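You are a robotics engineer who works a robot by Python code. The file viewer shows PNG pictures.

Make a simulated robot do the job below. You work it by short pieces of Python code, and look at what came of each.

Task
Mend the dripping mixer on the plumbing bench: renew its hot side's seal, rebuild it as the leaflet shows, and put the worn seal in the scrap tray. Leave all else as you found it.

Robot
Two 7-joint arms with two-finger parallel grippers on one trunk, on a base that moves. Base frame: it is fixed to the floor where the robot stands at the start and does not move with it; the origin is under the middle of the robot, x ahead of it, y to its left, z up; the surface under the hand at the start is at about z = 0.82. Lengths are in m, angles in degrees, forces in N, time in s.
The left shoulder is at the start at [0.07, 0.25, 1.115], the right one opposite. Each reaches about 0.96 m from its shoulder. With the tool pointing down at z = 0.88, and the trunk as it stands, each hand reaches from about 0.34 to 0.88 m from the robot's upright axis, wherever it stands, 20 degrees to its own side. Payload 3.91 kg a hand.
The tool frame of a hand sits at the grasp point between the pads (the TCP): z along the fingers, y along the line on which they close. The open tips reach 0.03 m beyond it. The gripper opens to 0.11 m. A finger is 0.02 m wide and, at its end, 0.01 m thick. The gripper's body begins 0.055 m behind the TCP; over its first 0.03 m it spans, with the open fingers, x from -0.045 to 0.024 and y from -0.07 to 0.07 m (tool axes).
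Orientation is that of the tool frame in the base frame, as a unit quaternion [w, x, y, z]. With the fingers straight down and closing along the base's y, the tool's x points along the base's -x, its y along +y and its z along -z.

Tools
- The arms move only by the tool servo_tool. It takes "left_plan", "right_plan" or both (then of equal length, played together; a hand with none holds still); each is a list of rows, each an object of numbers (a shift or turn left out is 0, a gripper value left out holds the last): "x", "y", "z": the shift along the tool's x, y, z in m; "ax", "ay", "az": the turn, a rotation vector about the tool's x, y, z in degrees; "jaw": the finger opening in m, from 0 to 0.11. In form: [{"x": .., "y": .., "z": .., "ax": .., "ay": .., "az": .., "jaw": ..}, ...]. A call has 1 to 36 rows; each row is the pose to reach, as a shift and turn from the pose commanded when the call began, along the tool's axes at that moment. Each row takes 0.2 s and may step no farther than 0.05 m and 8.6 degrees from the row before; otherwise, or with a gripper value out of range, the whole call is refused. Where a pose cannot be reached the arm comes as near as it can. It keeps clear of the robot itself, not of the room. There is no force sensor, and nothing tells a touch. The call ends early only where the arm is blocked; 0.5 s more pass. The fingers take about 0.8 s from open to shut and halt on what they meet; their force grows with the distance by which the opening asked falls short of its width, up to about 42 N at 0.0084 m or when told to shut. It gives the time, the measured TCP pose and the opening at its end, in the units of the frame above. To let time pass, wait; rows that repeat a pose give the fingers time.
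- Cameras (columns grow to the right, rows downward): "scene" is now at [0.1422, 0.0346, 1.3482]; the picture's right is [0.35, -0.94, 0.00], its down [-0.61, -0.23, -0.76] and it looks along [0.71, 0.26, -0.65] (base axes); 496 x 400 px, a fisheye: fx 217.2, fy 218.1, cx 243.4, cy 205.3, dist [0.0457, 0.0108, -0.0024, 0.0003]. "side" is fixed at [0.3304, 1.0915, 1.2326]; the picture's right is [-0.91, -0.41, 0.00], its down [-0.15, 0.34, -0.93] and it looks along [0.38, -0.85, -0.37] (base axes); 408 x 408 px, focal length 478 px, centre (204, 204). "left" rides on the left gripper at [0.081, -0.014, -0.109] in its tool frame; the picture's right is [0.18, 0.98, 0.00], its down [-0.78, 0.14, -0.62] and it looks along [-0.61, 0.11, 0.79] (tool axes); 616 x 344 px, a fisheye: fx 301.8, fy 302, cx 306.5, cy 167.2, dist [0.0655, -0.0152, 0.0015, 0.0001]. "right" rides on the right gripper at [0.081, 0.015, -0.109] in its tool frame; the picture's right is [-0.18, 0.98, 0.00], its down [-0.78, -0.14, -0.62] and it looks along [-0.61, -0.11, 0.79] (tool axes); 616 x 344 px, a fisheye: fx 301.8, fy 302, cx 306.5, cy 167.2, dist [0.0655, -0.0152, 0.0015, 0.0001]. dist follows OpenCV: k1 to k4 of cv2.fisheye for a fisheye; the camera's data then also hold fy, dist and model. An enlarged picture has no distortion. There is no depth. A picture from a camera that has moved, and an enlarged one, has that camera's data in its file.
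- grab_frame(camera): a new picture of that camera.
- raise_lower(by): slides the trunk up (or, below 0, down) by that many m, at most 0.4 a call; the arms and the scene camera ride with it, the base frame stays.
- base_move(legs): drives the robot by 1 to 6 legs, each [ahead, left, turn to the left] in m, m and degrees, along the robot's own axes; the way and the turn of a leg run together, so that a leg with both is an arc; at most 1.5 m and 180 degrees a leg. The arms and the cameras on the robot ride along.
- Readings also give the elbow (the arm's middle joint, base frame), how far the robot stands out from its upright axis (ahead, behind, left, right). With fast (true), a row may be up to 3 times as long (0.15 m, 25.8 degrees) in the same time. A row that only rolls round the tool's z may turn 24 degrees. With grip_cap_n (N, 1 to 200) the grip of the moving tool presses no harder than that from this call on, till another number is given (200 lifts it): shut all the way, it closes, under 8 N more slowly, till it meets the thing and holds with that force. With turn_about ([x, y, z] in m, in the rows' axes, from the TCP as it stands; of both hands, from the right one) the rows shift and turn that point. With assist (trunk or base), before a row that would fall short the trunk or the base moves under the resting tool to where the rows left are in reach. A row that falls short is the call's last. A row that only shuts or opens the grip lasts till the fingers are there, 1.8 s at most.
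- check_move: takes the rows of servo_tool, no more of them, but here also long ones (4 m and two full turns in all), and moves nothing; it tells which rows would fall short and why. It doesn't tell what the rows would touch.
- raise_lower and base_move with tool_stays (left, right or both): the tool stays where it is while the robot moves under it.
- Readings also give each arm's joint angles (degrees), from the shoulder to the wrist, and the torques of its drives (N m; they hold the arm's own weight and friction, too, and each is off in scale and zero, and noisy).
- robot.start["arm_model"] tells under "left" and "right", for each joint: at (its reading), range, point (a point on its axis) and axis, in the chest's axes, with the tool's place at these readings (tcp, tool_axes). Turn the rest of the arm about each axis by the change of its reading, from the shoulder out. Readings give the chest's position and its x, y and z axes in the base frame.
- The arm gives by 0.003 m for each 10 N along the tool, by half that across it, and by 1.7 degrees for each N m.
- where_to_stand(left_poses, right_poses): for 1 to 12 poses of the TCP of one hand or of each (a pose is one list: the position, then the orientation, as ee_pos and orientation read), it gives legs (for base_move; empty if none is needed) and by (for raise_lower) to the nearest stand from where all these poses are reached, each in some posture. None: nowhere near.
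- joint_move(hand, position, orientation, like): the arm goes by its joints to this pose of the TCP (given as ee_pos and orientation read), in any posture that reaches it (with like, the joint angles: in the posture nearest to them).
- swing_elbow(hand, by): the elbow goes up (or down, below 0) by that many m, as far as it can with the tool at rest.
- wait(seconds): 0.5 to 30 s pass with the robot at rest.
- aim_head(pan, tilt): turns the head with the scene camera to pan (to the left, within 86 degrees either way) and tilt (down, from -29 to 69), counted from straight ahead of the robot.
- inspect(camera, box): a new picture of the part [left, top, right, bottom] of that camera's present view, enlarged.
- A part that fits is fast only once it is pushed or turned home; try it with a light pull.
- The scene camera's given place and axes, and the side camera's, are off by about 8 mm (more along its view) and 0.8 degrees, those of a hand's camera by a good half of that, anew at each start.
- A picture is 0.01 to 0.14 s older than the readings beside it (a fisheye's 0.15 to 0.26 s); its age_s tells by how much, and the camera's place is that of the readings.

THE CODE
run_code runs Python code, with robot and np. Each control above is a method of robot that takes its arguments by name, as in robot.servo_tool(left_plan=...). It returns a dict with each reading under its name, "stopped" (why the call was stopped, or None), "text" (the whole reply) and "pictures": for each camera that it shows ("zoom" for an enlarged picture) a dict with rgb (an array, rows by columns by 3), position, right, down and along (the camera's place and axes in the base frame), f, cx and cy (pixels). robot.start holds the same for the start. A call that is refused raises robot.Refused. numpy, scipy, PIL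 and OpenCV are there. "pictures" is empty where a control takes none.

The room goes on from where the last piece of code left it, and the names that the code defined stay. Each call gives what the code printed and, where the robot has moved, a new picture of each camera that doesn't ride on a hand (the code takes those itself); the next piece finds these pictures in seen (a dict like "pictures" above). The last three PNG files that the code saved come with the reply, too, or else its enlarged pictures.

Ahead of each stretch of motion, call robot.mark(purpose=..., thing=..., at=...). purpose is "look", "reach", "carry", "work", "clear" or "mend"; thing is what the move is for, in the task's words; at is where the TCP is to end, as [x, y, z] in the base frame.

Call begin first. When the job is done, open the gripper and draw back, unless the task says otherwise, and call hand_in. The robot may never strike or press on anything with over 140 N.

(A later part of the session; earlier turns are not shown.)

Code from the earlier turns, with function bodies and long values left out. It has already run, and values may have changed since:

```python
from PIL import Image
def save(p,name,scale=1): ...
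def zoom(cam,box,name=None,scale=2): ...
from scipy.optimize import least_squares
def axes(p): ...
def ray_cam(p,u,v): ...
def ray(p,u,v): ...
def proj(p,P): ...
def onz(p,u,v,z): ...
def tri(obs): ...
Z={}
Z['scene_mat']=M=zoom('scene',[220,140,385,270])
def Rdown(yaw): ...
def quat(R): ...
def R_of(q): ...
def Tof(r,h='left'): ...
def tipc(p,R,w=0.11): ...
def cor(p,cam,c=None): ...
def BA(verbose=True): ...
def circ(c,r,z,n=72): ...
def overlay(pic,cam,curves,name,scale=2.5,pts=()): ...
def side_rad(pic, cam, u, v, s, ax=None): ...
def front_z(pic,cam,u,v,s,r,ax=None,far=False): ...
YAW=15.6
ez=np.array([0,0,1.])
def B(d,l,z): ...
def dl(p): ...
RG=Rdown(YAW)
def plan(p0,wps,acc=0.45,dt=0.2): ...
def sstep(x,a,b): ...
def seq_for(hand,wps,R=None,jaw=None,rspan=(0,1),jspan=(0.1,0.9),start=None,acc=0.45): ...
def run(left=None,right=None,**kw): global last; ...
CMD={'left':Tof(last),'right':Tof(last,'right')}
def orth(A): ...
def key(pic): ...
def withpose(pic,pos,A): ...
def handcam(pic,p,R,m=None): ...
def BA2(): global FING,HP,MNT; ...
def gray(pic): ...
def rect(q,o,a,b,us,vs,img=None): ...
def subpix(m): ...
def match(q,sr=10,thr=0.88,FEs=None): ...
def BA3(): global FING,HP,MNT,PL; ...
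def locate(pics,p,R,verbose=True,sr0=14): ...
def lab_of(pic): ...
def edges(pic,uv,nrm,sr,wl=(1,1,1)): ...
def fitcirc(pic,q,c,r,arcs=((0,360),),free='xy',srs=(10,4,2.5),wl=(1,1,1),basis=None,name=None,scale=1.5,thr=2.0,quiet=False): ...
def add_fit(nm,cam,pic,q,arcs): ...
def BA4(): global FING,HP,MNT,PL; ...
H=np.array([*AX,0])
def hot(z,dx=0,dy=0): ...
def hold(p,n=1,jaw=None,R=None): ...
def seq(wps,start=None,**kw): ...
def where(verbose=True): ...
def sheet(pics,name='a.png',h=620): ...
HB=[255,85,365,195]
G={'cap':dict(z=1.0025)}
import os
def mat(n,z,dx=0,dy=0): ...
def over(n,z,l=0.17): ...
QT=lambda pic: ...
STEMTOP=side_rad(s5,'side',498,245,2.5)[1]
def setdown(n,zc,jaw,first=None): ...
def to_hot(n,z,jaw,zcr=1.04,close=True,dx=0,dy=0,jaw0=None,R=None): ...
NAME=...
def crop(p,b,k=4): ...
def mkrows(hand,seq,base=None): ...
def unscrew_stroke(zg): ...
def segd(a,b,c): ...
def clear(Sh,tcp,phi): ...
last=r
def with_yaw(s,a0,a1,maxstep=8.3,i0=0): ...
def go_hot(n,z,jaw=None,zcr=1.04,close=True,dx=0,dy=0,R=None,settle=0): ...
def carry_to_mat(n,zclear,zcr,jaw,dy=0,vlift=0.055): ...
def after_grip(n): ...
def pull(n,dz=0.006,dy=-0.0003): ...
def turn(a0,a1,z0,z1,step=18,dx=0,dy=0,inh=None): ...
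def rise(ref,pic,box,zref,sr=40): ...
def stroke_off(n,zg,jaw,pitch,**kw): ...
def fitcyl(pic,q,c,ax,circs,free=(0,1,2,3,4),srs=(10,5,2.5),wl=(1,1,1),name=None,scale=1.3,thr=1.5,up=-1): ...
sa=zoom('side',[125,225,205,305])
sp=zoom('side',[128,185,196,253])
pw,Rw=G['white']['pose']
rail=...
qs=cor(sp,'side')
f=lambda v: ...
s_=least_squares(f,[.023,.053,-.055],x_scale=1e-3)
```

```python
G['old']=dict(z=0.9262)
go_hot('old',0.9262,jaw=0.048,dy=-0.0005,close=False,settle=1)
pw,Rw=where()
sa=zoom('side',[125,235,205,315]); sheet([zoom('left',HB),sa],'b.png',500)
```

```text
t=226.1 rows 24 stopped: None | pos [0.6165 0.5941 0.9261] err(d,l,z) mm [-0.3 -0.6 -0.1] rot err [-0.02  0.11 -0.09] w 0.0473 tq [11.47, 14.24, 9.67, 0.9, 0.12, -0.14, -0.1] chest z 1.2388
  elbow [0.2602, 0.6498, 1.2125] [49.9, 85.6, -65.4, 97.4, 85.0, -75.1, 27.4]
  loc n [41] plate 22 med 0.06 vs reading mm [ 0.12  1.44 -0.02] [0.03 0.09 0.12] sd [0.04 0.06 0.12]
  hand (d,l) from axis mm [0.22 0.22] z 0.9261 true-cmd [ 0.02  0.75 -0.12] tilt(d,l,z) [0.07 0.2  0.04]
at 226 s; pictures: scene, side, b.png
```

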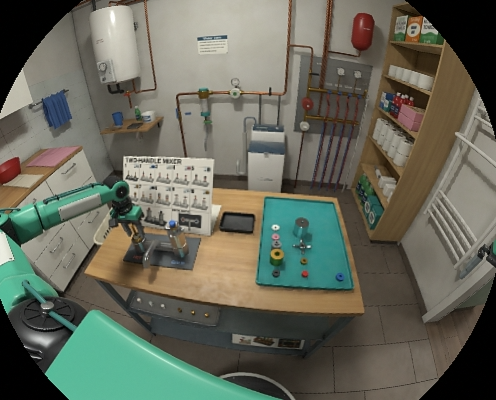

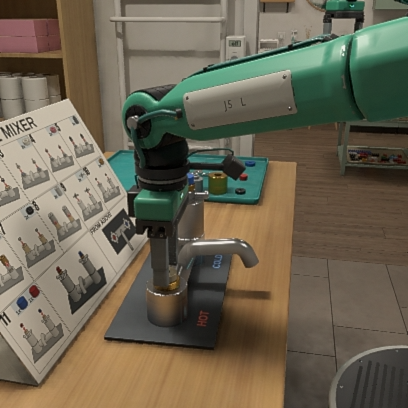

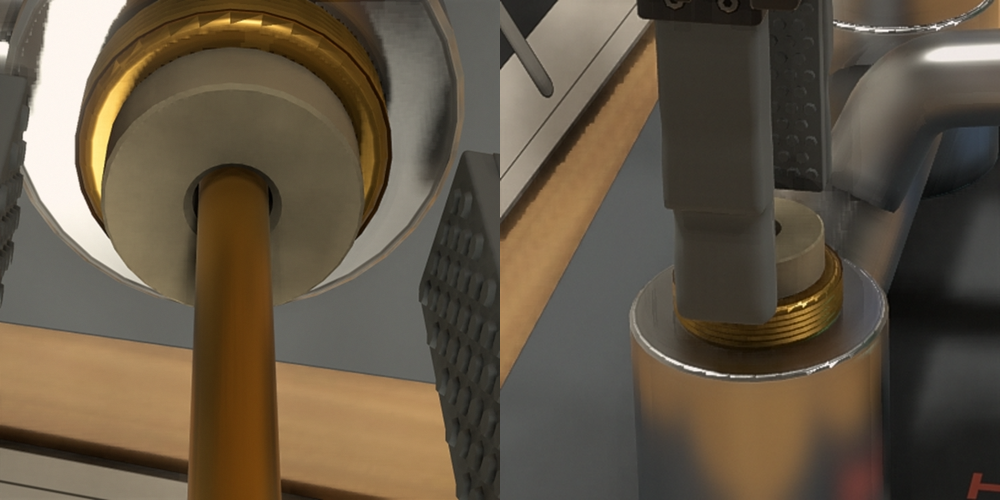

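```python
G['old']['z']=0.9246
robot.mark(purpose='reach',thing='worn seal',at=list(H+ez*0.9246))
run(hold(hot(0.9246,0,-0.0006))+hold(hot(0.9246,0,-0.0006),1,0.0))
after_grip('old'); print(pull('old',0.007,dy=-0.0006))
sa=zoom('side',[125,235,205,315]); sheet([G['old']['pic0'],zoom('left',HB),sa],'b.png',480)
zt=zoom('scene',[205,190,275,250],'c.png',1.6)
```

```text
t=227.2 rows 2 stopped: None | pos [0.6159 0.5946 0.9239] err(d,l,z) mm [-0.7  0.1 -0.7] rot err [0.11 0.02 0.03] w 0.0285 tq [11.72, 13.06, 10.05, 0.99, 0.56, 0.19, -0.06] chest z 1.2388
  loc n [40] plate 22 med 0.06 vs reading mm [0.29 0.11 0.73] [ 0.03 -0.19  0.03] sd [0.04 0.07 0.14]
  hand (d,l) from axis mm [-0.42 -0.47] z 0.9246 true-cmd [-0.44  0.02  0.03] tilt(d,l,z) [ 0.1  -0.2   0.06]
t=228.1 rows 3 stopped: None | pos [0.6155 0.5954 0.9302] err(d,l,z) mm [-0.9  1.  -1.4] rot err [0.32 0.16 0.14] w 0.0288 tq [12.44, 14.22, 10.3, 1.6, 0.62, 0.18, -0.15] chest z 1.2388
-0.0013999999999999568
at 228 s; pictures: scene, side, b.png, c.png
```

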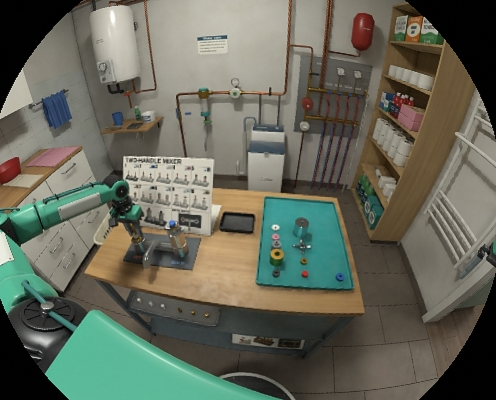

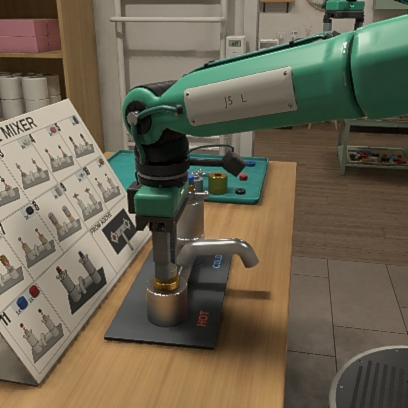

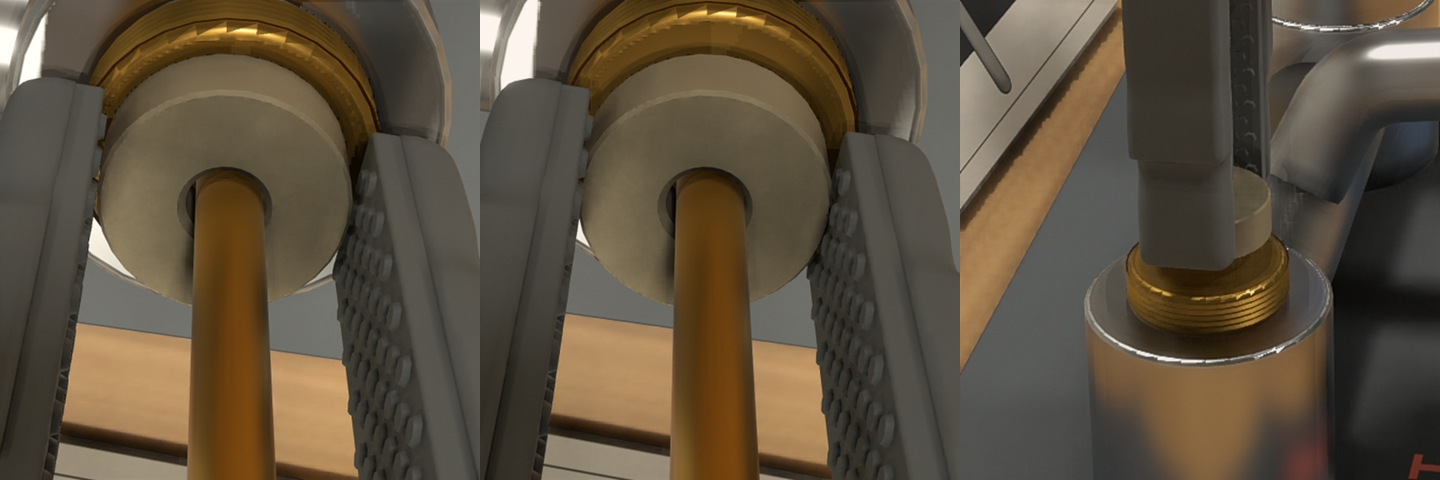

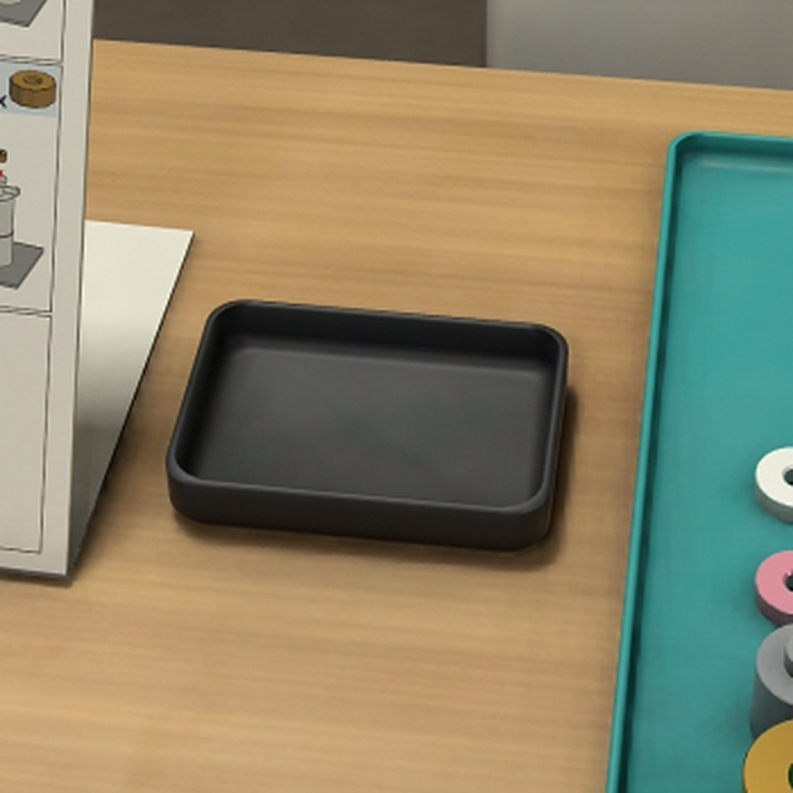

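```python
qz=cor(zt,'scene'); Mc=cor(M,'scene')
for nm,(a_,b_) in dict(nl=((172,470),(71,380)),nr=((541,510),(242,386)),fl=((222,303),(88,315)),fr=((562,330),(247,320))).items():
    x=tri([(qz,a_[0]/1.6,a_[1]/1.6),(Mc,b_[0]/2,b_[1]/2)]); print(nm,dl(x[0]),x[1],dl(onz(qz,a_[0]/1.6,a_[1]/1.6,0.84)))
o,d=ray(qz,360/1.6,493/1.6); b=onz(qz,360/1.6,537/1.6,0.8195); print('near wall foot',dl(b),'rim z',o[2]+d[2]*(dl(b)[0]-dl(o)[0])/dl(d)[0])
o,d=ray(qz,390/1.6,357/1.6); far=onz(qz,390/1.6,316/1.6,0.839); print('far rim',dl(far),'floor z',o[2]+d[2]*(dl(far)[0]-0.002-dl(o)[0])/dl(d)[0])
def phi_of(Sh,tcp,E):
    W=tcp+ez*0.19; u=(W-Sh)/np.linalg.norm(W-Sh); n=np.cross(ez,u); n/=np.linalg.norm(n); up=np.cross(u,n); return np.degrees(np.arctan2(-(E-Sh)@up,(E-Sh)@n))
Sh=np.array([0.22,0.25,1.238])
print([round(phi_of(Sh,np.array(t),np.array(E))) for t,E in [([0.9033,0.1307,0.8572],[0.5822,0.3232,1.0944]),([0.8534,0.1193,0.8568],[0.5712,0.3599,1.0811]),([0.6936,0.076,0.8553],[0.5362,0.4111,1.0502])]])
print([(f,round(clear(Sh,B(0.925,0.025,0.859),np.radians(f))*1e3)) for f in(0,10,15,20,25,30)])
Image.new('RGB',(8,8)).save('a.png')
```

```text
nl [0.8999 0.1135 0.8241] [0.0011, 0.0011] [0.8853 0.1109 0.84  ]
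nr [ 0.8709 -0.0242  0.8456] [0.0006, 0.0006] [ 0.8764 -0.0235  0.84  ]
fl [0.9796 0.1073 0.8365] [0.0001, 0.0001] [0.9758 0.1066 0.84  ]
fr [ 0.9595 -0.0274  0.8503] [0.0006, 0.0006] [ 0.9709 -0.0265  0.84  ]
near wall foot [0.8768 0.0419 0.8195] rim z 0.8427599839666856
far rim [0.9746 0.0405 0.839 ] floor z 0.8189170689992715
[19, 18, 19]
[(0, 46), (10, 46), (15, 46), (20, 39), (25, 33), (30, 28)]
at 228 s; pictures: a.png
```

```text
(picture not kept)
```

```python
G['old']['inh']=fitcirc(G['old']['pic0'],QT(G['old']['pic0']),[-0.0004,0,0.025],.015,arcs=((100,165),(195,260),(-60,60)),free='xyz',srs=(8,4,2))
TR=B(0.924,0.03,0.8578)
robot.mark(purpose='carry',thing='worn seal',at=list(TR))
s=seq([(hot(1.02,0,-0.0005),0.055,0),(hot(1.047,0,-0.0005),0.12,0.018),(B(0.775,0.16,1.047),0.24,0.07),(TR+ez*0.085,0.2,0.045),(TR+ez*0.014,0.1,0),(TR,0.02,0)])
ck=robot.check_move(left_plan=mkrows('left',s))['text']; print(len(s),ck); assert 'every row' in ck,ck
r=run(s); print('  elbow',r['left_elbow'],r['left_joint angles'])
za=zoom('left',HB)
robot.mark(purpose='clear',thing='worn seal',at=list(TR+ez*0.05))
run(hold(TR,1,0.048)); zb=zoom('left',HB); zw=robot.grab_frame(camera='left')['pictures']['left']
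sheet([za,zb,zw],'b.png',400); Z['bare_side']=zoom('side',[131,235,199,303],'c.png',1.6)
```

```text
circ mm [-0.51  0.08 25.09 15.  ] n 115 / 126 med 0.21
27 every row is in reach
t=233.8 rows 27 stopped: None | pos [0.8803 0.2751 0.8598] err(d,l,z) mm [-2.1 -1.8  2. ] rot err [ 0.02 -0.11  0.14] w 0.0288 tq [25.61, 2.79, 6.01, 2.73, 0.43, -0.02, -0.1] chest z 1.2405
  elbow [0.5437, 0.4329, 1.0931] [64.8, 29.8, -70.6, 60.4, 68.0, -84.3, 43.7]
t=234.9 rows 1 stopped: None | pos [0.8805 0.2774 0.8575] err(d,l,z) mm [-1.3  0.4 -0.3] rot err [ 0.02 -0.11  0.14] w 0.0487 tq [27.41, 3.88, 7.62, 3.49, 0.24, -0.02, -0.04] chest z 1.2404
at 235 s; pictures: scene, side, b.png, c.png
```

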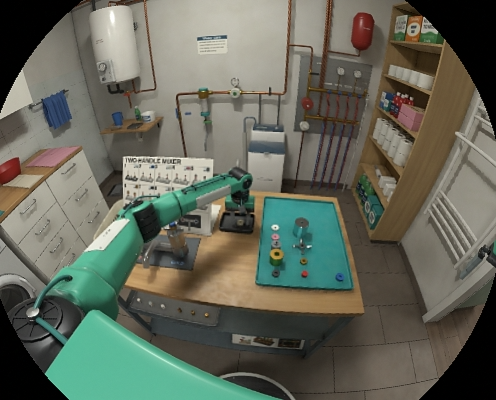

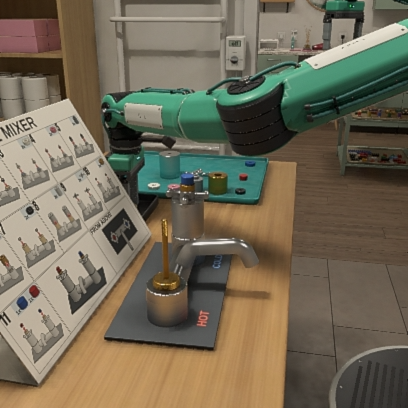

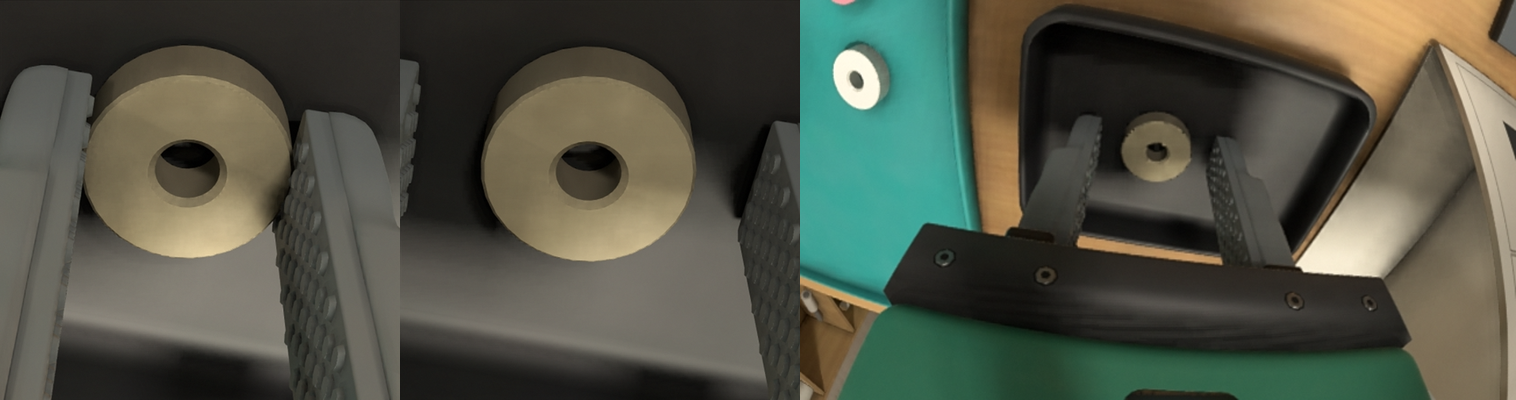

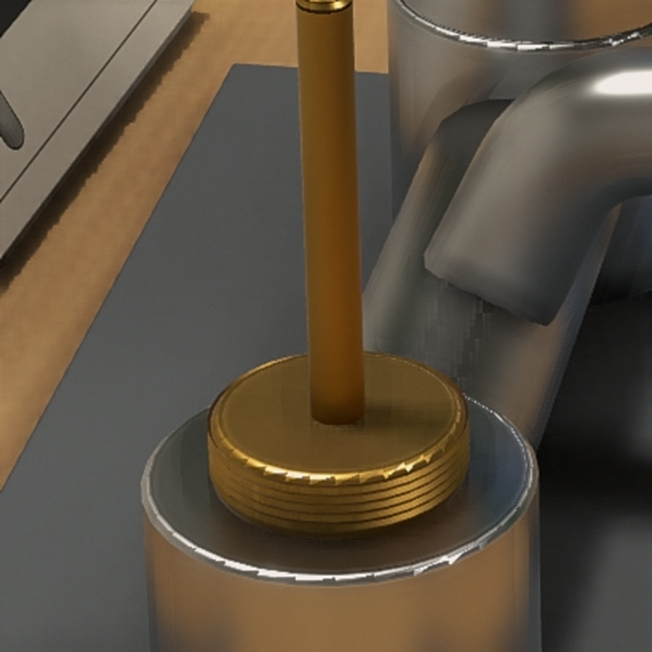

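```python
NS=np.array([0.7476,-0.1463,0]); p=CMD['left'][0]
robot.mark(purpose='reach',thing='new seal',at=list(NS+ez*0.8605))
s=seq([(p+ez*0.1,0.16,0.045),(NS+ez*0.945,0.24,0.045),(NS+ez*0.885,0.1,0),(NS+ez*0.876,0.015,0)],jaw=0.043,jspan=(0.4,1))
ck=robot.check_move(left_plan=mkrows('left',s))['text']; print(len(s),ck); assert 'every row' in ck,ck
r=run(s); print('  elbow',r['left_elbow'],r['left_joint angles'])
za=zoom('left',[245,50,385,190]); 
DISC=[(0.0004,.015,((100,260),(-60,60))),(0.0096,.015,((-60,60),)),(0,.0055,((0,360),))]
x=fitcyl(za,QT(za),[0,0,0.0405],[0,0],DISC,free=(0,1,2),srs=(25,12,5,2.5),name='f0.png')
sa=zoom('side',[215,130,283,198]); sheet(['/tmp/f0.png',sa],'b.png',600); os.remove('/tmp/f0.png')
```

```text
19 every row is in reach
t=239.2 rows 19 stopped: None | pos [ 0.7455 -0.1464  0.874 ] err(d,l,z) mm [-2.   0.5 -2. ] rot err [0.11 0.02 0.14] w 0.0435 tq [25.6, -3.85, 7.45, 4.31, 0.24, 0.02, -0.09] chest z 1.2396
  elbow [0.5775, 0.1855, 1.0699] [64.6, -6.3, -78.2, 62.8, 60.7, -90.5, 82.0]
  cyl mm [-138.79   44.76  335.12] tilt deg [0. 0.] n 12 / 380 med 0.44
at 239 s; pictures: scene, side, b.png
```

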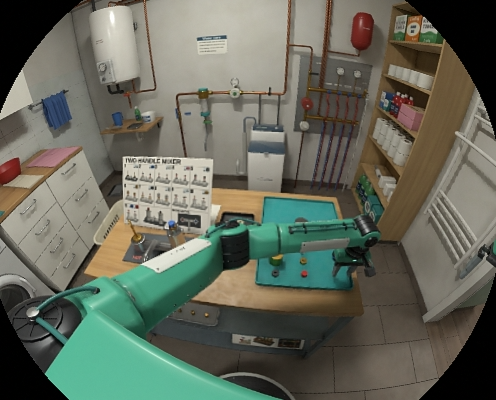

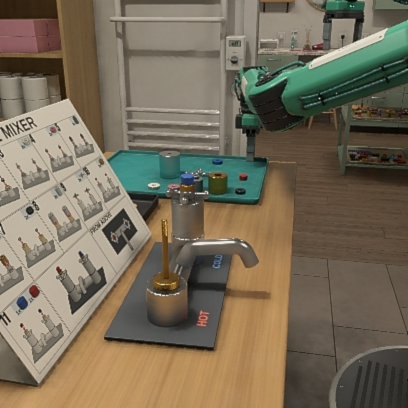

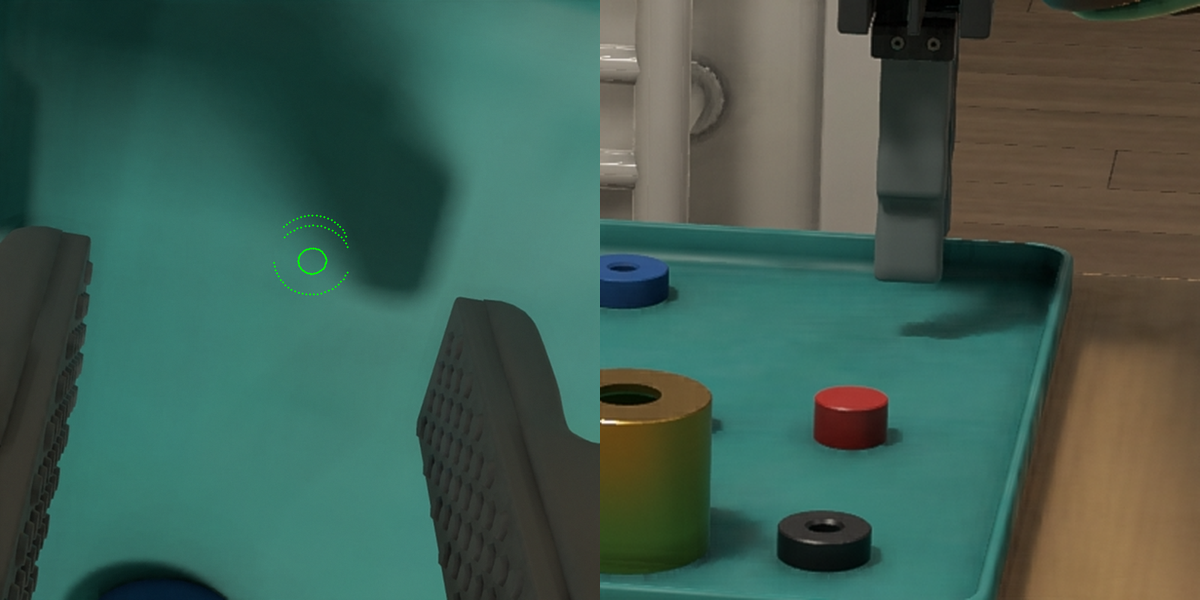

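```python
zw=robot.grab_frame(camera='left')['pictures']['left']; save(zw,'a.png',1.8)
sa=zoom('side',[140,120,280,215],'b.png',2.2)
zs=zoom('side',[183,128,251,196])
pn,Rn=Tof(last)
zl=zoom('left',[230,130,350,230],'c.png',1.2)
qs=cor(zs,'side'); rgb=zs['rgb'].astype(int); m=(rgb[...,2]>rgb[...,1]+30)&(rgb[...,2]>rgb[...,0]+40); m[260:]=False
ys,xs=np.nonzero(m); print(xs.min(),xs.max(),ys.min(),ys.max())
c=onz(qs,(xs.min()+xs.max()+1)/2,(ys.min()+ys.max()+1)/2,0.8305); print(c,dl(c))
```

```text
178 237 185 208
[ 0.8432 -0.1347  0.8305] [ 0.7759 -0.3565  0.8305]
at 239 s; pictures: a.png, b.png, c.png
```

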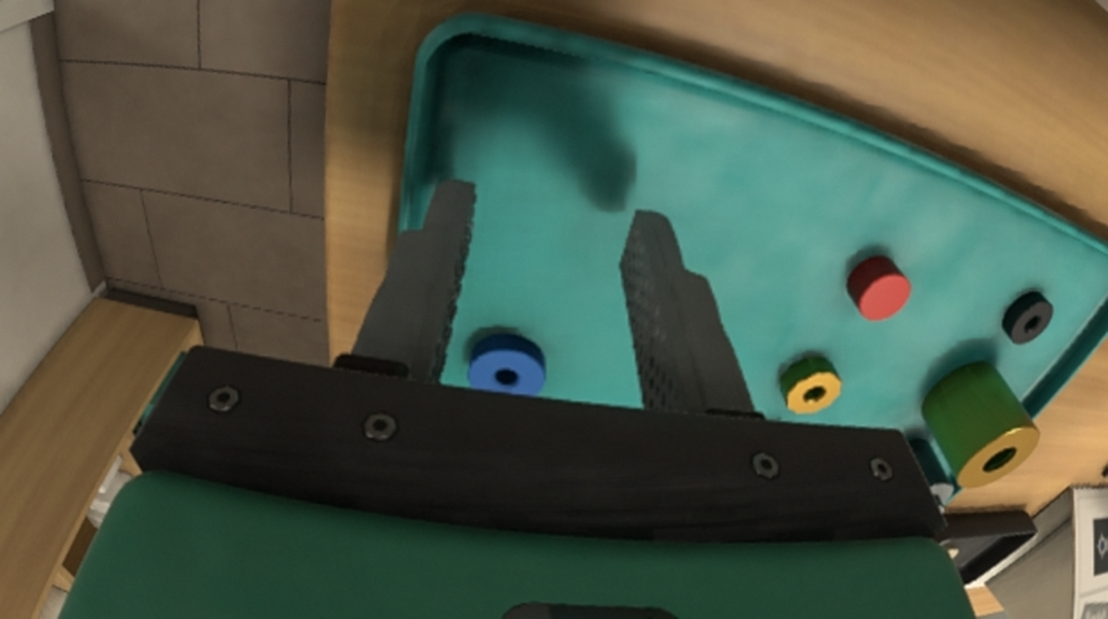

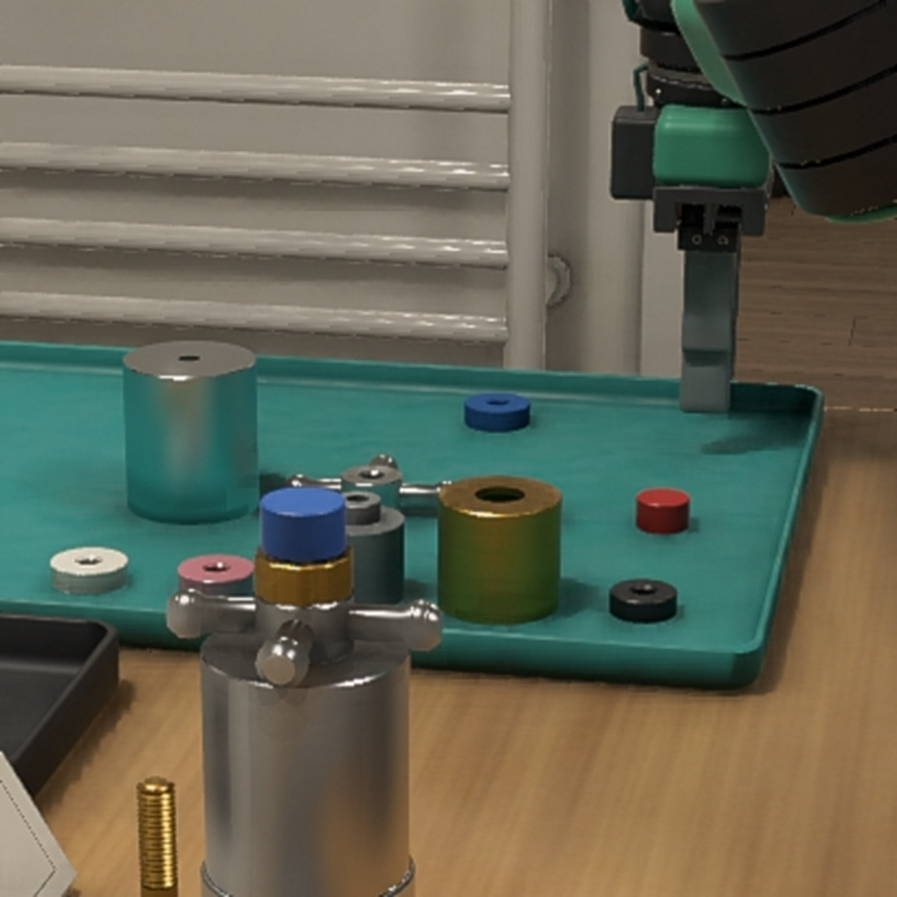

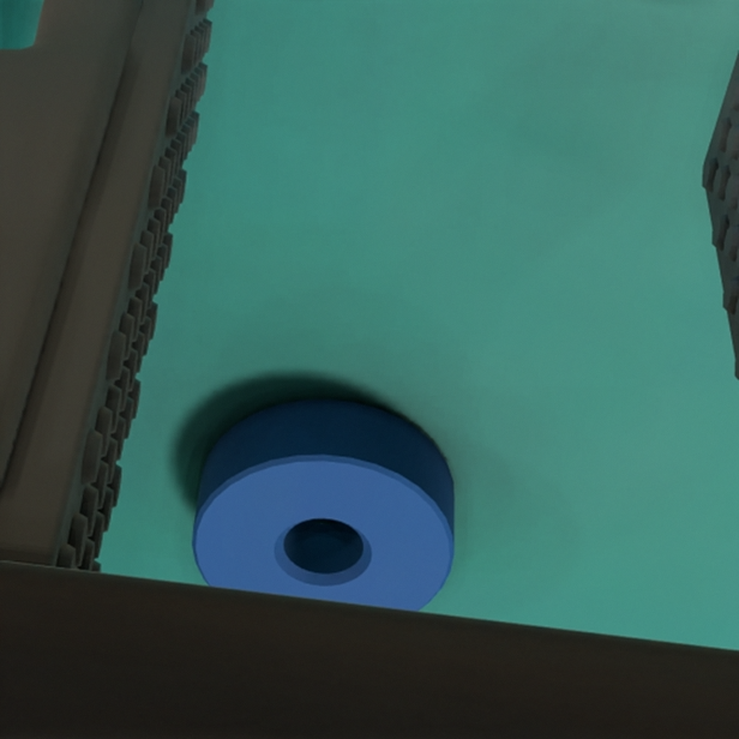

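```python
q=handcam(zl,pn,Rn); c0=onz(q,323/1.2,549/1.2,0.8355); print(c0,dl(c0))
ct=Rn.inv().apply(c0-pn)
x=fitcyl(zl,QT(zl),ct,[0,0],[(0.0004,.015,((100,125),(235,260),(-100,100))),(0.0096,.015,((-60,60),)),(0,.0055,((0,360),))],free=(0,1,2),srs=(8,4,2.5))
cw=pn+Rn.apply(x[:3]); print(cw,dl(cw))
t_=tri([(q,323/1.2,549/1.2),(qs,208,191.5)]); print(t_,dl(t_[0]))
qw=handcam(zw,pn,Rn)
for u,v in[(418,70),(408,150),(402,220)]: print('rim top',dl(onz(qw,u/1.8,v/1.8,0.836)))
for u,v in[(430,80),(421,150),(416,215)]: print('rim inner top',dl(onz(qw,u/1.8,v/1.8,0.836)))
for nm,(u,v),z in [('cap',(880,292),0.839),('nut',(815,393),0.8365),('ring',(1035,322),0.8345),('bonnet',(1000,457),0.87)]: print(nm,dl(onz(qw,u/1.8,v/1.8,z)))
for yaw in(0,-30):
    print(robot.check_move(left_plan=mkrows('left',[(np.array([cw[0],cw[1],0.878]),Rdown(YAW+yaw),None),(np.array([cw[0],cw[1],0.859]),Rdown(YAW+yaw),None)]))['text'])
Image.new('RGB',(8,8)).save('a.png')
```

```text
[ 0.817  -0.1304  0.8355] [ 0.7518 -0.3453  0.8355]
  cyl mm [-75.4   -3.86  40.01] tilt deg [0. 0.] n 366 / 366 med 0.31
[ 0.8191 -0.1296  0.834 ] [ 0.7541 -0.3451  0.834 ]
(array([ 0.8337, -0.126 ,  0.8304]), [0.0082, 0.0082]) [ 0.7691 -0.3456  0.8304]
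rim top [ 0.6421 -0.3838  0.836 ]
rim top [ 0.6656 -0.3851  0.836 ]
rim top [ 0.689  -0.3861  0.836 ]
rim inner top [ 0.6445 -0.3804  0.836 ]
rim inner top [ 0.6651 -0.3814  0.836 ]
rim inner top [ 0.6865 -0.3818  0.836 ]
cap [ 0.6844 -0.2209  0.839 ]
nut [ 0.7398 -0.2183  0.8365]
ring [ 0.6856 -0.117   0.8345]
bonnet [ 0.738  -0.1223  0.87  ]
every row is in reach
every row is in reach
at 239 s; pictures: scene, side, a.png
```

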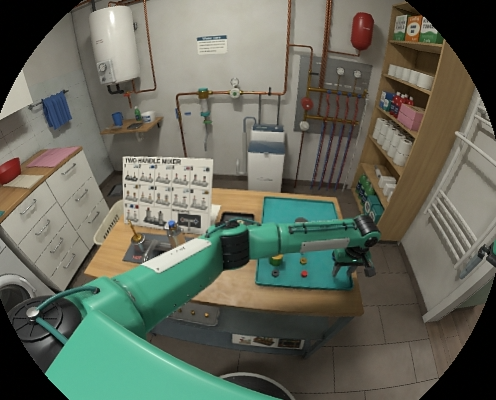

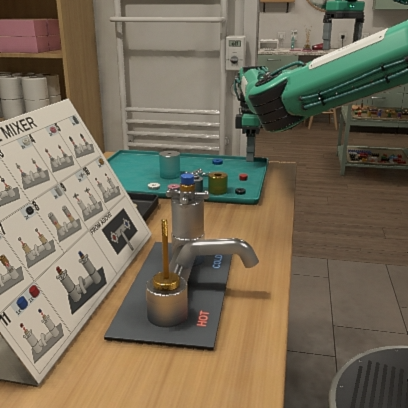

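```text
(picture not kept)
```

```python
last=robot.wait(seconds=1.0); pn,Rn=Tof(last); print(last['clock'],pn)
def blue_side():
    zs=zoom('side',[165,125,265,205]); qs=cor(zs,'side'); rgb=zs['rgb'].astype(int); m=(rgb[...,2]>rgb[...,1]+30)&(rgb[...,2]>rgb[...,0]+40); m[215:]=False
    ys,xs=np.nonzero(m); c=onz(qs,(xs.min()+xs.max()+1)/2,(ys.min()+ys.max()+1)/2,0.8305); return zs,c
zs,c=blue_side(); print(c,dl(c))
zl=zoom('left',[230,130,350,230]); sheet([zl,zs],'a.png',560)
```

```text
240.2 [ 0.7462 -0.1465  0.8743]
[ 0.8421 -0.1324  0.8305] [ 0.7755 -0.354   0.8305]
at 240 s; pictures: scene, side, a.png
```

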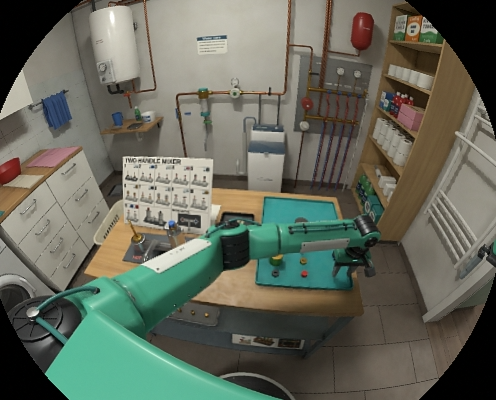

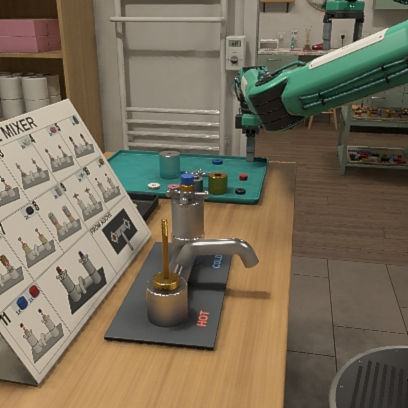

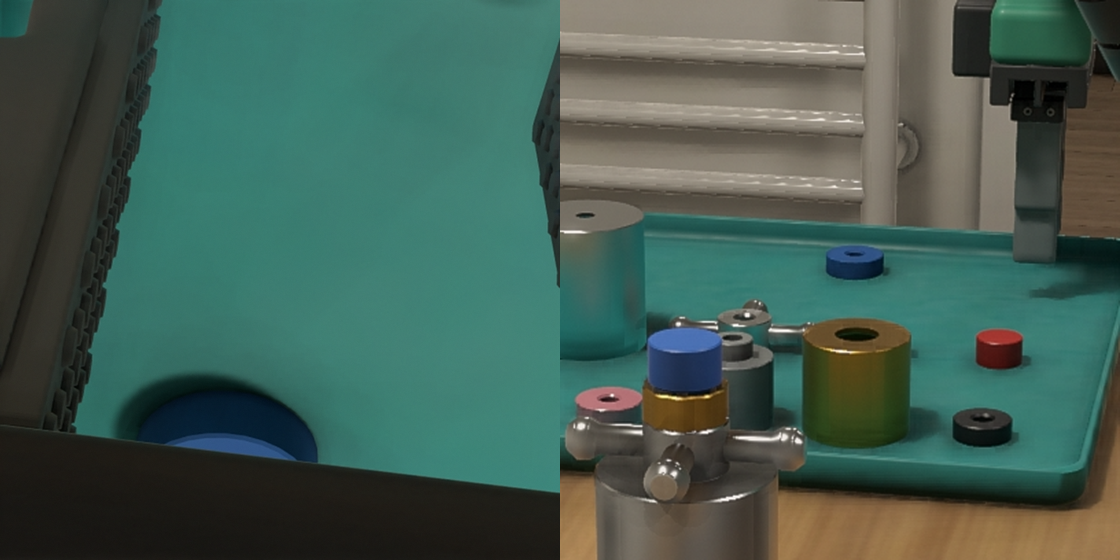

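```python
x=fitcyl(zl,QT(zl),[-0.096,-0.005,0.039],[0,0],[(0.0004,.015,((-45,30),)),(0.0096,.015,((-70,60),))],free=(0,1),srs=(20,8,4,2.5))
cw=pn+Rn.apply(x[:3]); print(cw,dl(cw))
NS=np.array([cw[0],cw[1],0])
robot.mark(purpose='reach',thing='new seal',at=list(NS+ez*0.8605))
p=CMD['left'][0]
s=seq([((p+NS+ez*0.876)/2+ez*0.008,0.1,0.04),(NS+ez*0.876,0.08,0)],acc=0.2,jaw=0.040); s+=hold(s[-1][0],1)
r=run(s); print('  elbow',r['left_elbow'],r['left_joint angles'])
za=zoom('left',[245,50,385,190]); 
x=fitcyl(za,QT(za),[0,0,0.039],[0,0],DISC,free=(0,1,2),srs=(25,12,5,2.5),name='f0.png')
zw=robot.grab_frame(camera='left')['pictures']['left']; sheet(['/tmp/f0.png',zw],'b.png',520); os.remove('/tmp/f0.png')
```

```text
cyl mm [-93.37  -4.91  39.  ] tilt deg [0. 0.] n 103 / 103 med 0.62
[ 0.8375 -0.1257  0.8357] [ 0.7729 -0.3463  0.8357]
t=242.5 rows 9 stopped: None | pos [ 0.8367 -0.126   0.8751] err(d,l,z) mm [-0.9 -0.  -0.9] rot err [ 0.36 -0.07  0.14] w 0.0403 tq [27.44, -3.3, 5.01, 4.23, 0.18, -0.05, -0.06] chest z 1.2396
  elbow [0.5823, 0.1422, 1.1068] [68.9, -12.6, -74.8, 38.6, 61.7, -85.6, 65.2]
  cyl mm [-1.39 -0.04 40.73] tilt deg [0. 0.] n 377 / 380 med 0.47
at 243 s; pictures: scene, side, b.png
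```

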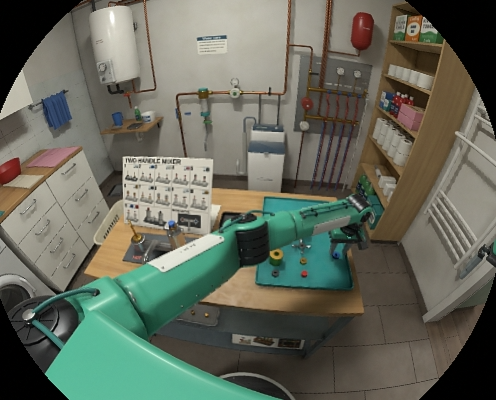

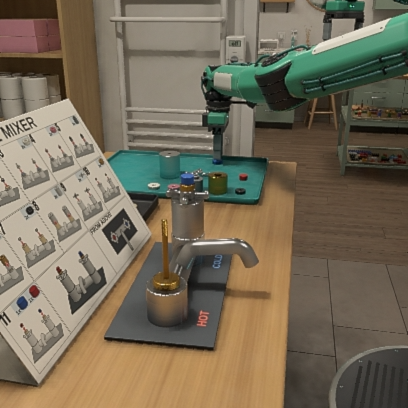

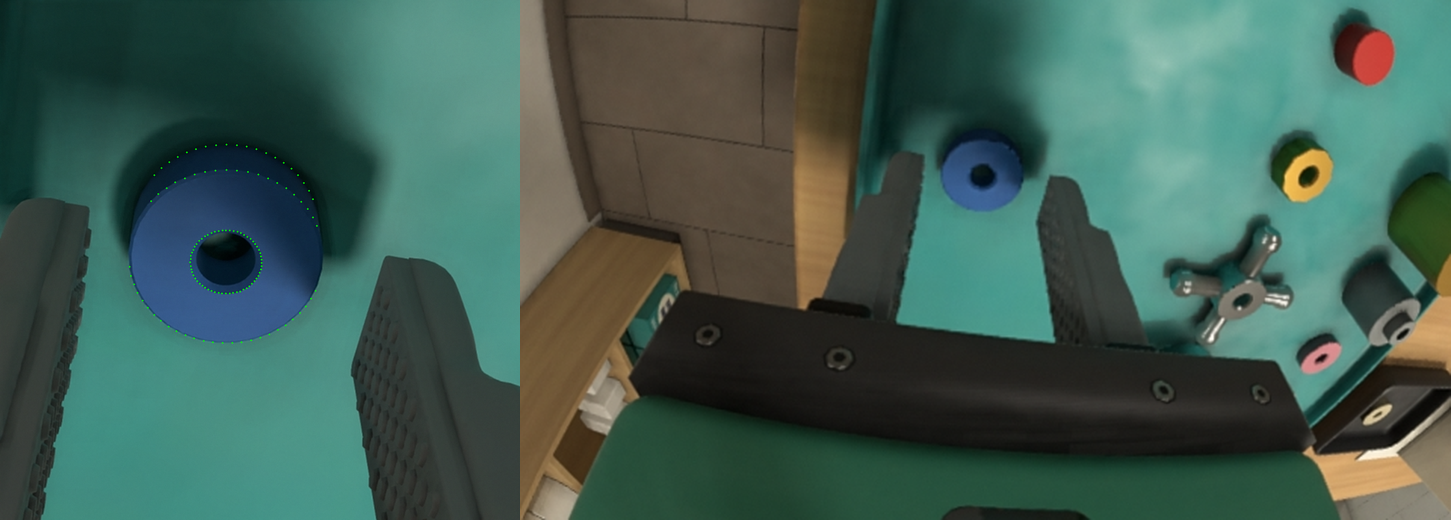

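```python
def DISCM(t,r=.015,hole=.0054): return [(0.0005,r,((105,255),)),(t-.0005,r,((-55,55),)),(0,hole,((0,360),))]
x=fitcyl(za,QT(za),x[:3],[0,0],DISCM(.010),free=(0,1,2),srs=(4,2.5,2))
xo=fitcyl(G['old']['pic0'],QT(G['old']['pic0']),[-.0004,0,.0245],[0,0],[(0.0005,.015,((105,160),(200,255))),(.0095,.015,((-55,55),)),(0,.0054,((-100,100),))],free=(0,1,2),srs=(4,2.5,2))
def tool2w(v): return RG.apply(v)
pg=CMD['left'][0]+tool2w([x[0],x[1],x[2]-(xo[2]+0.0003)]); print(pg)
robot.mark(purpose='reach',thing='new seal',at=list(pg))
s=seq([(pg,0.025,0)]); s+=hold(pg,1,0.0); run(s)
zb=zoom('left',HB); xg=fitcyl(zb,QT(zb),[0,0,.025],[0,0],DISCM(.010),free=(0,1,2),srs=(15,6,2.5),name='f0.png')
sheet(['/tmp/f0.png'],'b.png',520); os.remove('/tmp/f0.png')
```

```text
cyl mm [-1.29 -0.17 40.3 ] tilt deg [0. 0.] n 310 / 310 med 0.66
  cyl mm [-0.48  0.09 24.61] tilt deg [0. 0.] n 206 / 211 med 0.94
[ 0.8388 -0.1255  0.8606]
t=244.6 rows 5 stopped: None | pos [ 0.838  -0.1246  0.8589] err(d,l,z) mm [-0.5  1.1 -1.7] rot err [0.11 0.02 0.03] w 0.0287 tq [27.32, -4.17, 4.68, 4.18, 0.3, -0.11, -0.12] chest z 1.2397
  cyl mm [-0.41 -0.14 24.54] tilt deg [0. 0.] n 284 / 310 med 0.82
at 245 s; pictures: scene, side, b.png
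```

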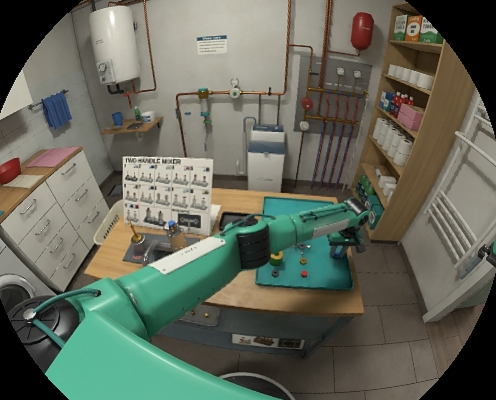

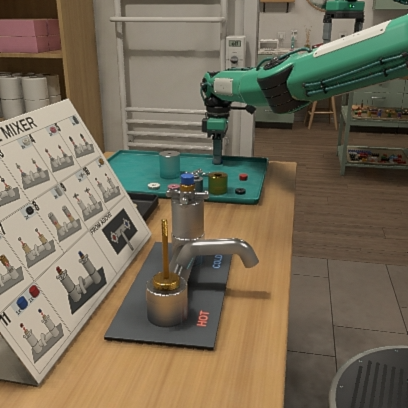

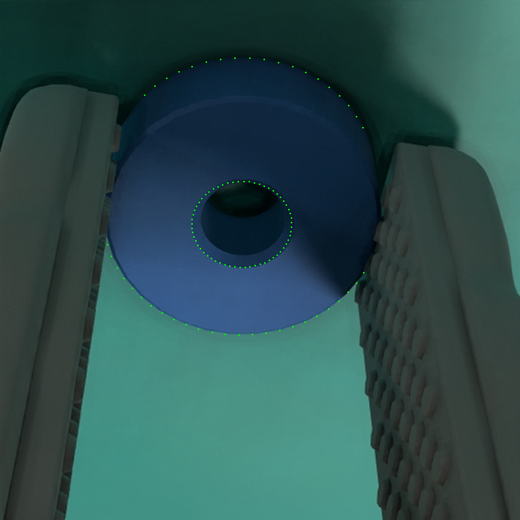

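```python
def to_stem(n,below,dx=0,dy=-0.0005,gap=0.005,yaw=None,vend=0.014):
    p=CMD['left'][0]; zh=STEMTOP+gap+below; zcr=max(zh+0.022,1.012+below)
    robot.mark(purpose='carry',thing=NAME[n],at=list(H+ez*G[n].get('zseat',zh)))
    a=dl(p); f=(dl(H)[1]-0.17)/(dl(H)[1]-a[1]); ov=B(dl(H)[0]+f*(a[0]-dl(H)[0]),0.17,zcr)
    lift=max(0.085,0.92+below-p[2]) 
    s=seq([(p+ez*0.012,0.05,0),(p+ez*lift,0.16,0.04),(ov,0.24,0.08),(hot(zcr,dx,dy),0.2,0.016),(hot(zh+0.003,dx,dy),0.05,0),(hot(zh,dx,dy),vend,0)],acc=0.4)
    if yaw is not None:
        k=len(s); s=s[:3]+with_yaw(s[3:k-2],0,yaw)+[(q_,Rdown(YAW+yaw),j) for q_,R_,j in s[k-2:]]
    s+=hold(s[-1][0],1,R=s[-1][1])
    ck=robot.check_move(left_plan=mkrows('left',s))['text']; assert 'every row' in ck,ck
    r=run(s); print('  elbow',r['left_elbow'],r['left_joint angles'])
G['new']=dict(zseat=0.9246)
to_stem('new',0.0345,dx=-0.0003)
pw,Rw=where(); zb=zoom('left',HB); xg=fitcyl(zb,QT(zb),xg[:3],[0,0],DISCM(.010),free=(0,1,2),srs=(6,2.5))
print('part from axis (d,l) mm',dl(pw+Rw.apply(xg[:3]+[0,0,.01])-H)*1e3)
sa=zoom('side',[128,185,196,253]); sheet([zb,sa],'b.png',560)
```

```text
t=250.4 rows 26 stopped: None | pos [0.6153 0.5941 1.0192] err(d,l,z) mm [-1.1 -0.3  0.7] rot err [0.1  0.13 0.03] w 0.0287 tq [11.05, 13.13, 9.91, 0.12, 0.19, -0.05, -0.07] chest z 1.238
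  elbow [0.2486, 0.6501, 1.2281] [53.8, 88.3, -57.1, 100.3, 88.3, -86.9, 27.5]
  loc n [61] plate 17 med 0.03 vs reading mm [ 0.68  1.98 -0.65] [-0.02  0.01  0.15] sd [0.14 0.15 0.14]
  hand (d,l) from axis mm [-0.25  0.9 ] z 1.0186 true-cmd [-0.33  1.37  0.05] tilt(d,l,z) [0.11 0.11 0.17]
  cyl mm [-0.5  -0.01 24.79] tilt deg [0. 0.] n 255 / 310 med 1.19
part from axis (d,l) mm [  0.1863   0.9559 983.7607]
at 250 s; pictures: scene, side, b.png
```

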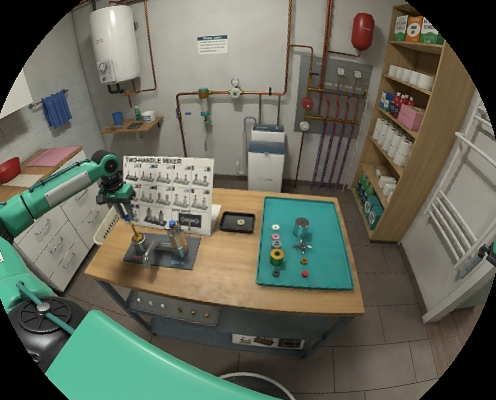

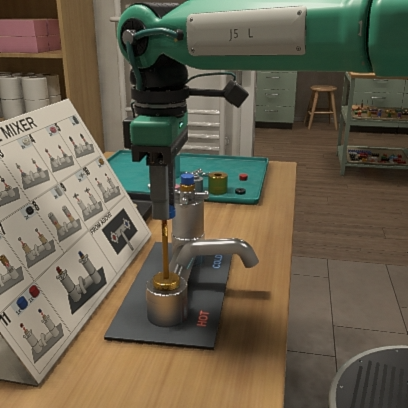

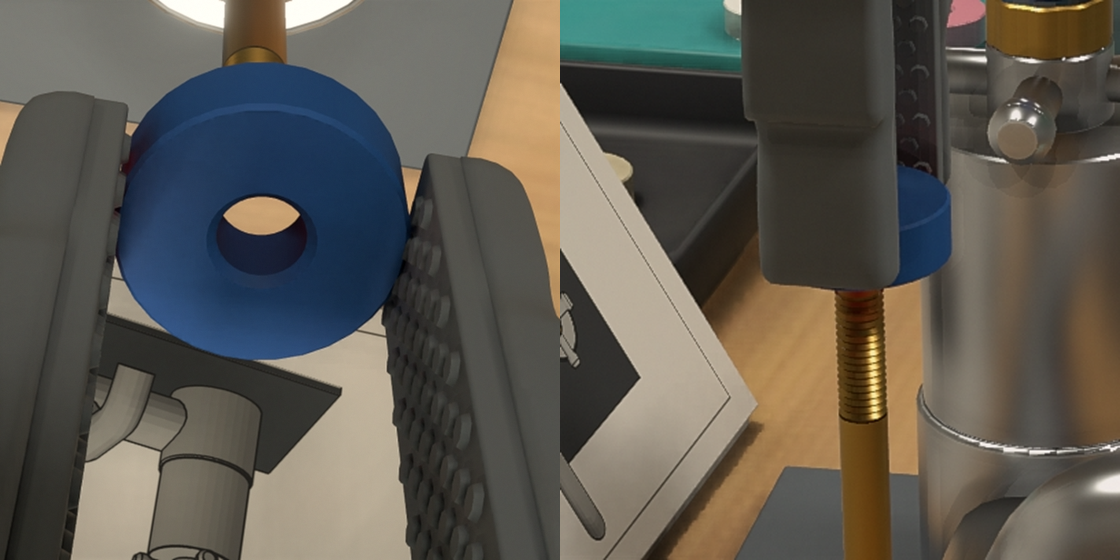

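```python
robot.mark(purpose='carry',thing='new seal',at=list(H+ez*0.9246))
s=seq([(hot(1.016,-0.0004,-0.0011),0.015,0),(hot(0.998,-0.0004,-0.0010),0.018,0)]); run(s)
pw,Rw=where(); zb=zoom('left',HB); xg=fitcyl(zb,QT(zb),xg[:3],[0,0],DISCM(.010),free=(0,1,2),srs=(6,2.5))
sa=zoom('side',[128,195,196,263]); sheet([zb,sa],'b.png',500)
```

```text
t=252.3 rows 7 stopped: None | pos [0.6151 0.5943 0.9983] err(d,l,z) mm [-1.2  0.4  0.3] rot err [0.11 0.02 0.14] w 0.0287 tq [10.5, 12.96, 9.32, 1.9, 0.87, 0.2, -0.11] chest z 1.2378
  loc n [53] plate 19 med 0.04 vs reading mm [1.53 0.46 0.3 ] [0.04 0.23 0.08] sd [0.1  0.12 0.13]
  hand (d,l) from axis mm [ 0.02 -0.54] z 0.9986 true-cmd [0.28 0.55 0.6 ] tilt(d,l,z) [0.22 0.2  0.22]
  cyl mm [-0.49  0.12 23.97] tilt deg [0. 0.] n 303 / 310 med 0.63
at 252 s; pictures: scene, side, b.png
```

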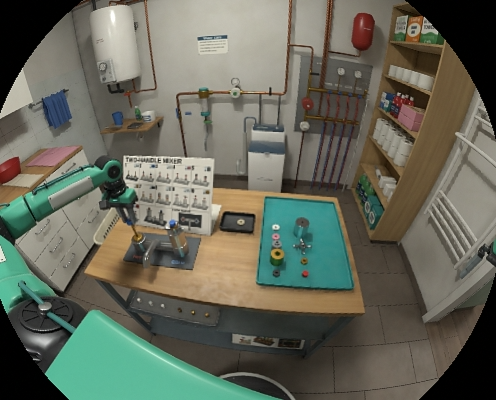

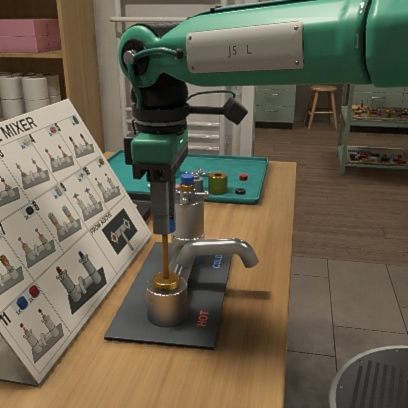

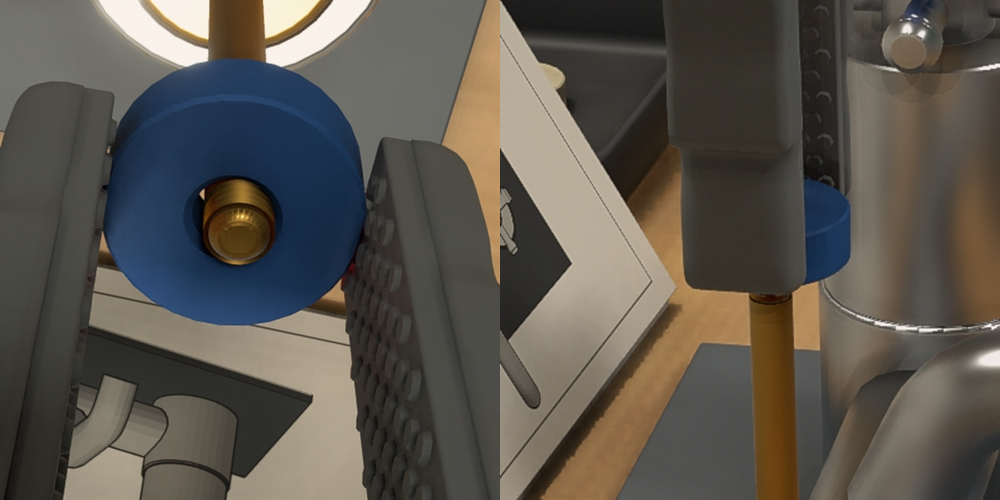

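```python
s=seq([(hot(0.932,-0.0004,-0.0003),0.045,0),(hot(0.9222,-0.0004,-0.0003),0.014,0)]); run(s)
pw,Rw=where(); zb=zoom('left',HB); xg=fitcyl(zb,QT(zb),xg[:3],[0,0],[(0.0005,.015,((105,160),(200,255))),(.0095,.015,((-55,55),)),(0,.0054,((-100,100),))],free=(0,1,2),srs=(6,2.5))
print('seal top z',(pw+Rw.apply(xg[:3]))[2])
sa=zoom('side',[131,235,199,303]); sheet([zb,sa,Z['old_side']],'b.png',480)
```

```text
t=254.8 rows 12 stopped: None | pos [0.6165 0.5956 0.9238] err(d,l,z) mm [0.5 0.6 1.6] rot err [0.23 0.03 0.14] w 0.0287 tq [8.39, 12.02, 7.66, 1.37, 0.87, 0.3, -0.14] chest z 1.2381
  loc n [40] plate 22 med 0.06 vs reading mm [-0.35 -0.88  2.01] [-0.05  0.07  0.  ] sd [0.04 0.07 0.14]
  hand (d,l) from axis mm [-0.45 -0.45] z 0.9258 true-cmd [-0.01 -0.15  3.61] tilt(d,l,z) [0.2  0.05 0.15]
  cyl mm [-0.46  0.13 23.97] tilt deg [0. 0.] n 192 / 211 med 0.49
seal top z 0.9018451280826724
at 255 s; pictures: scene, side, b.png
```

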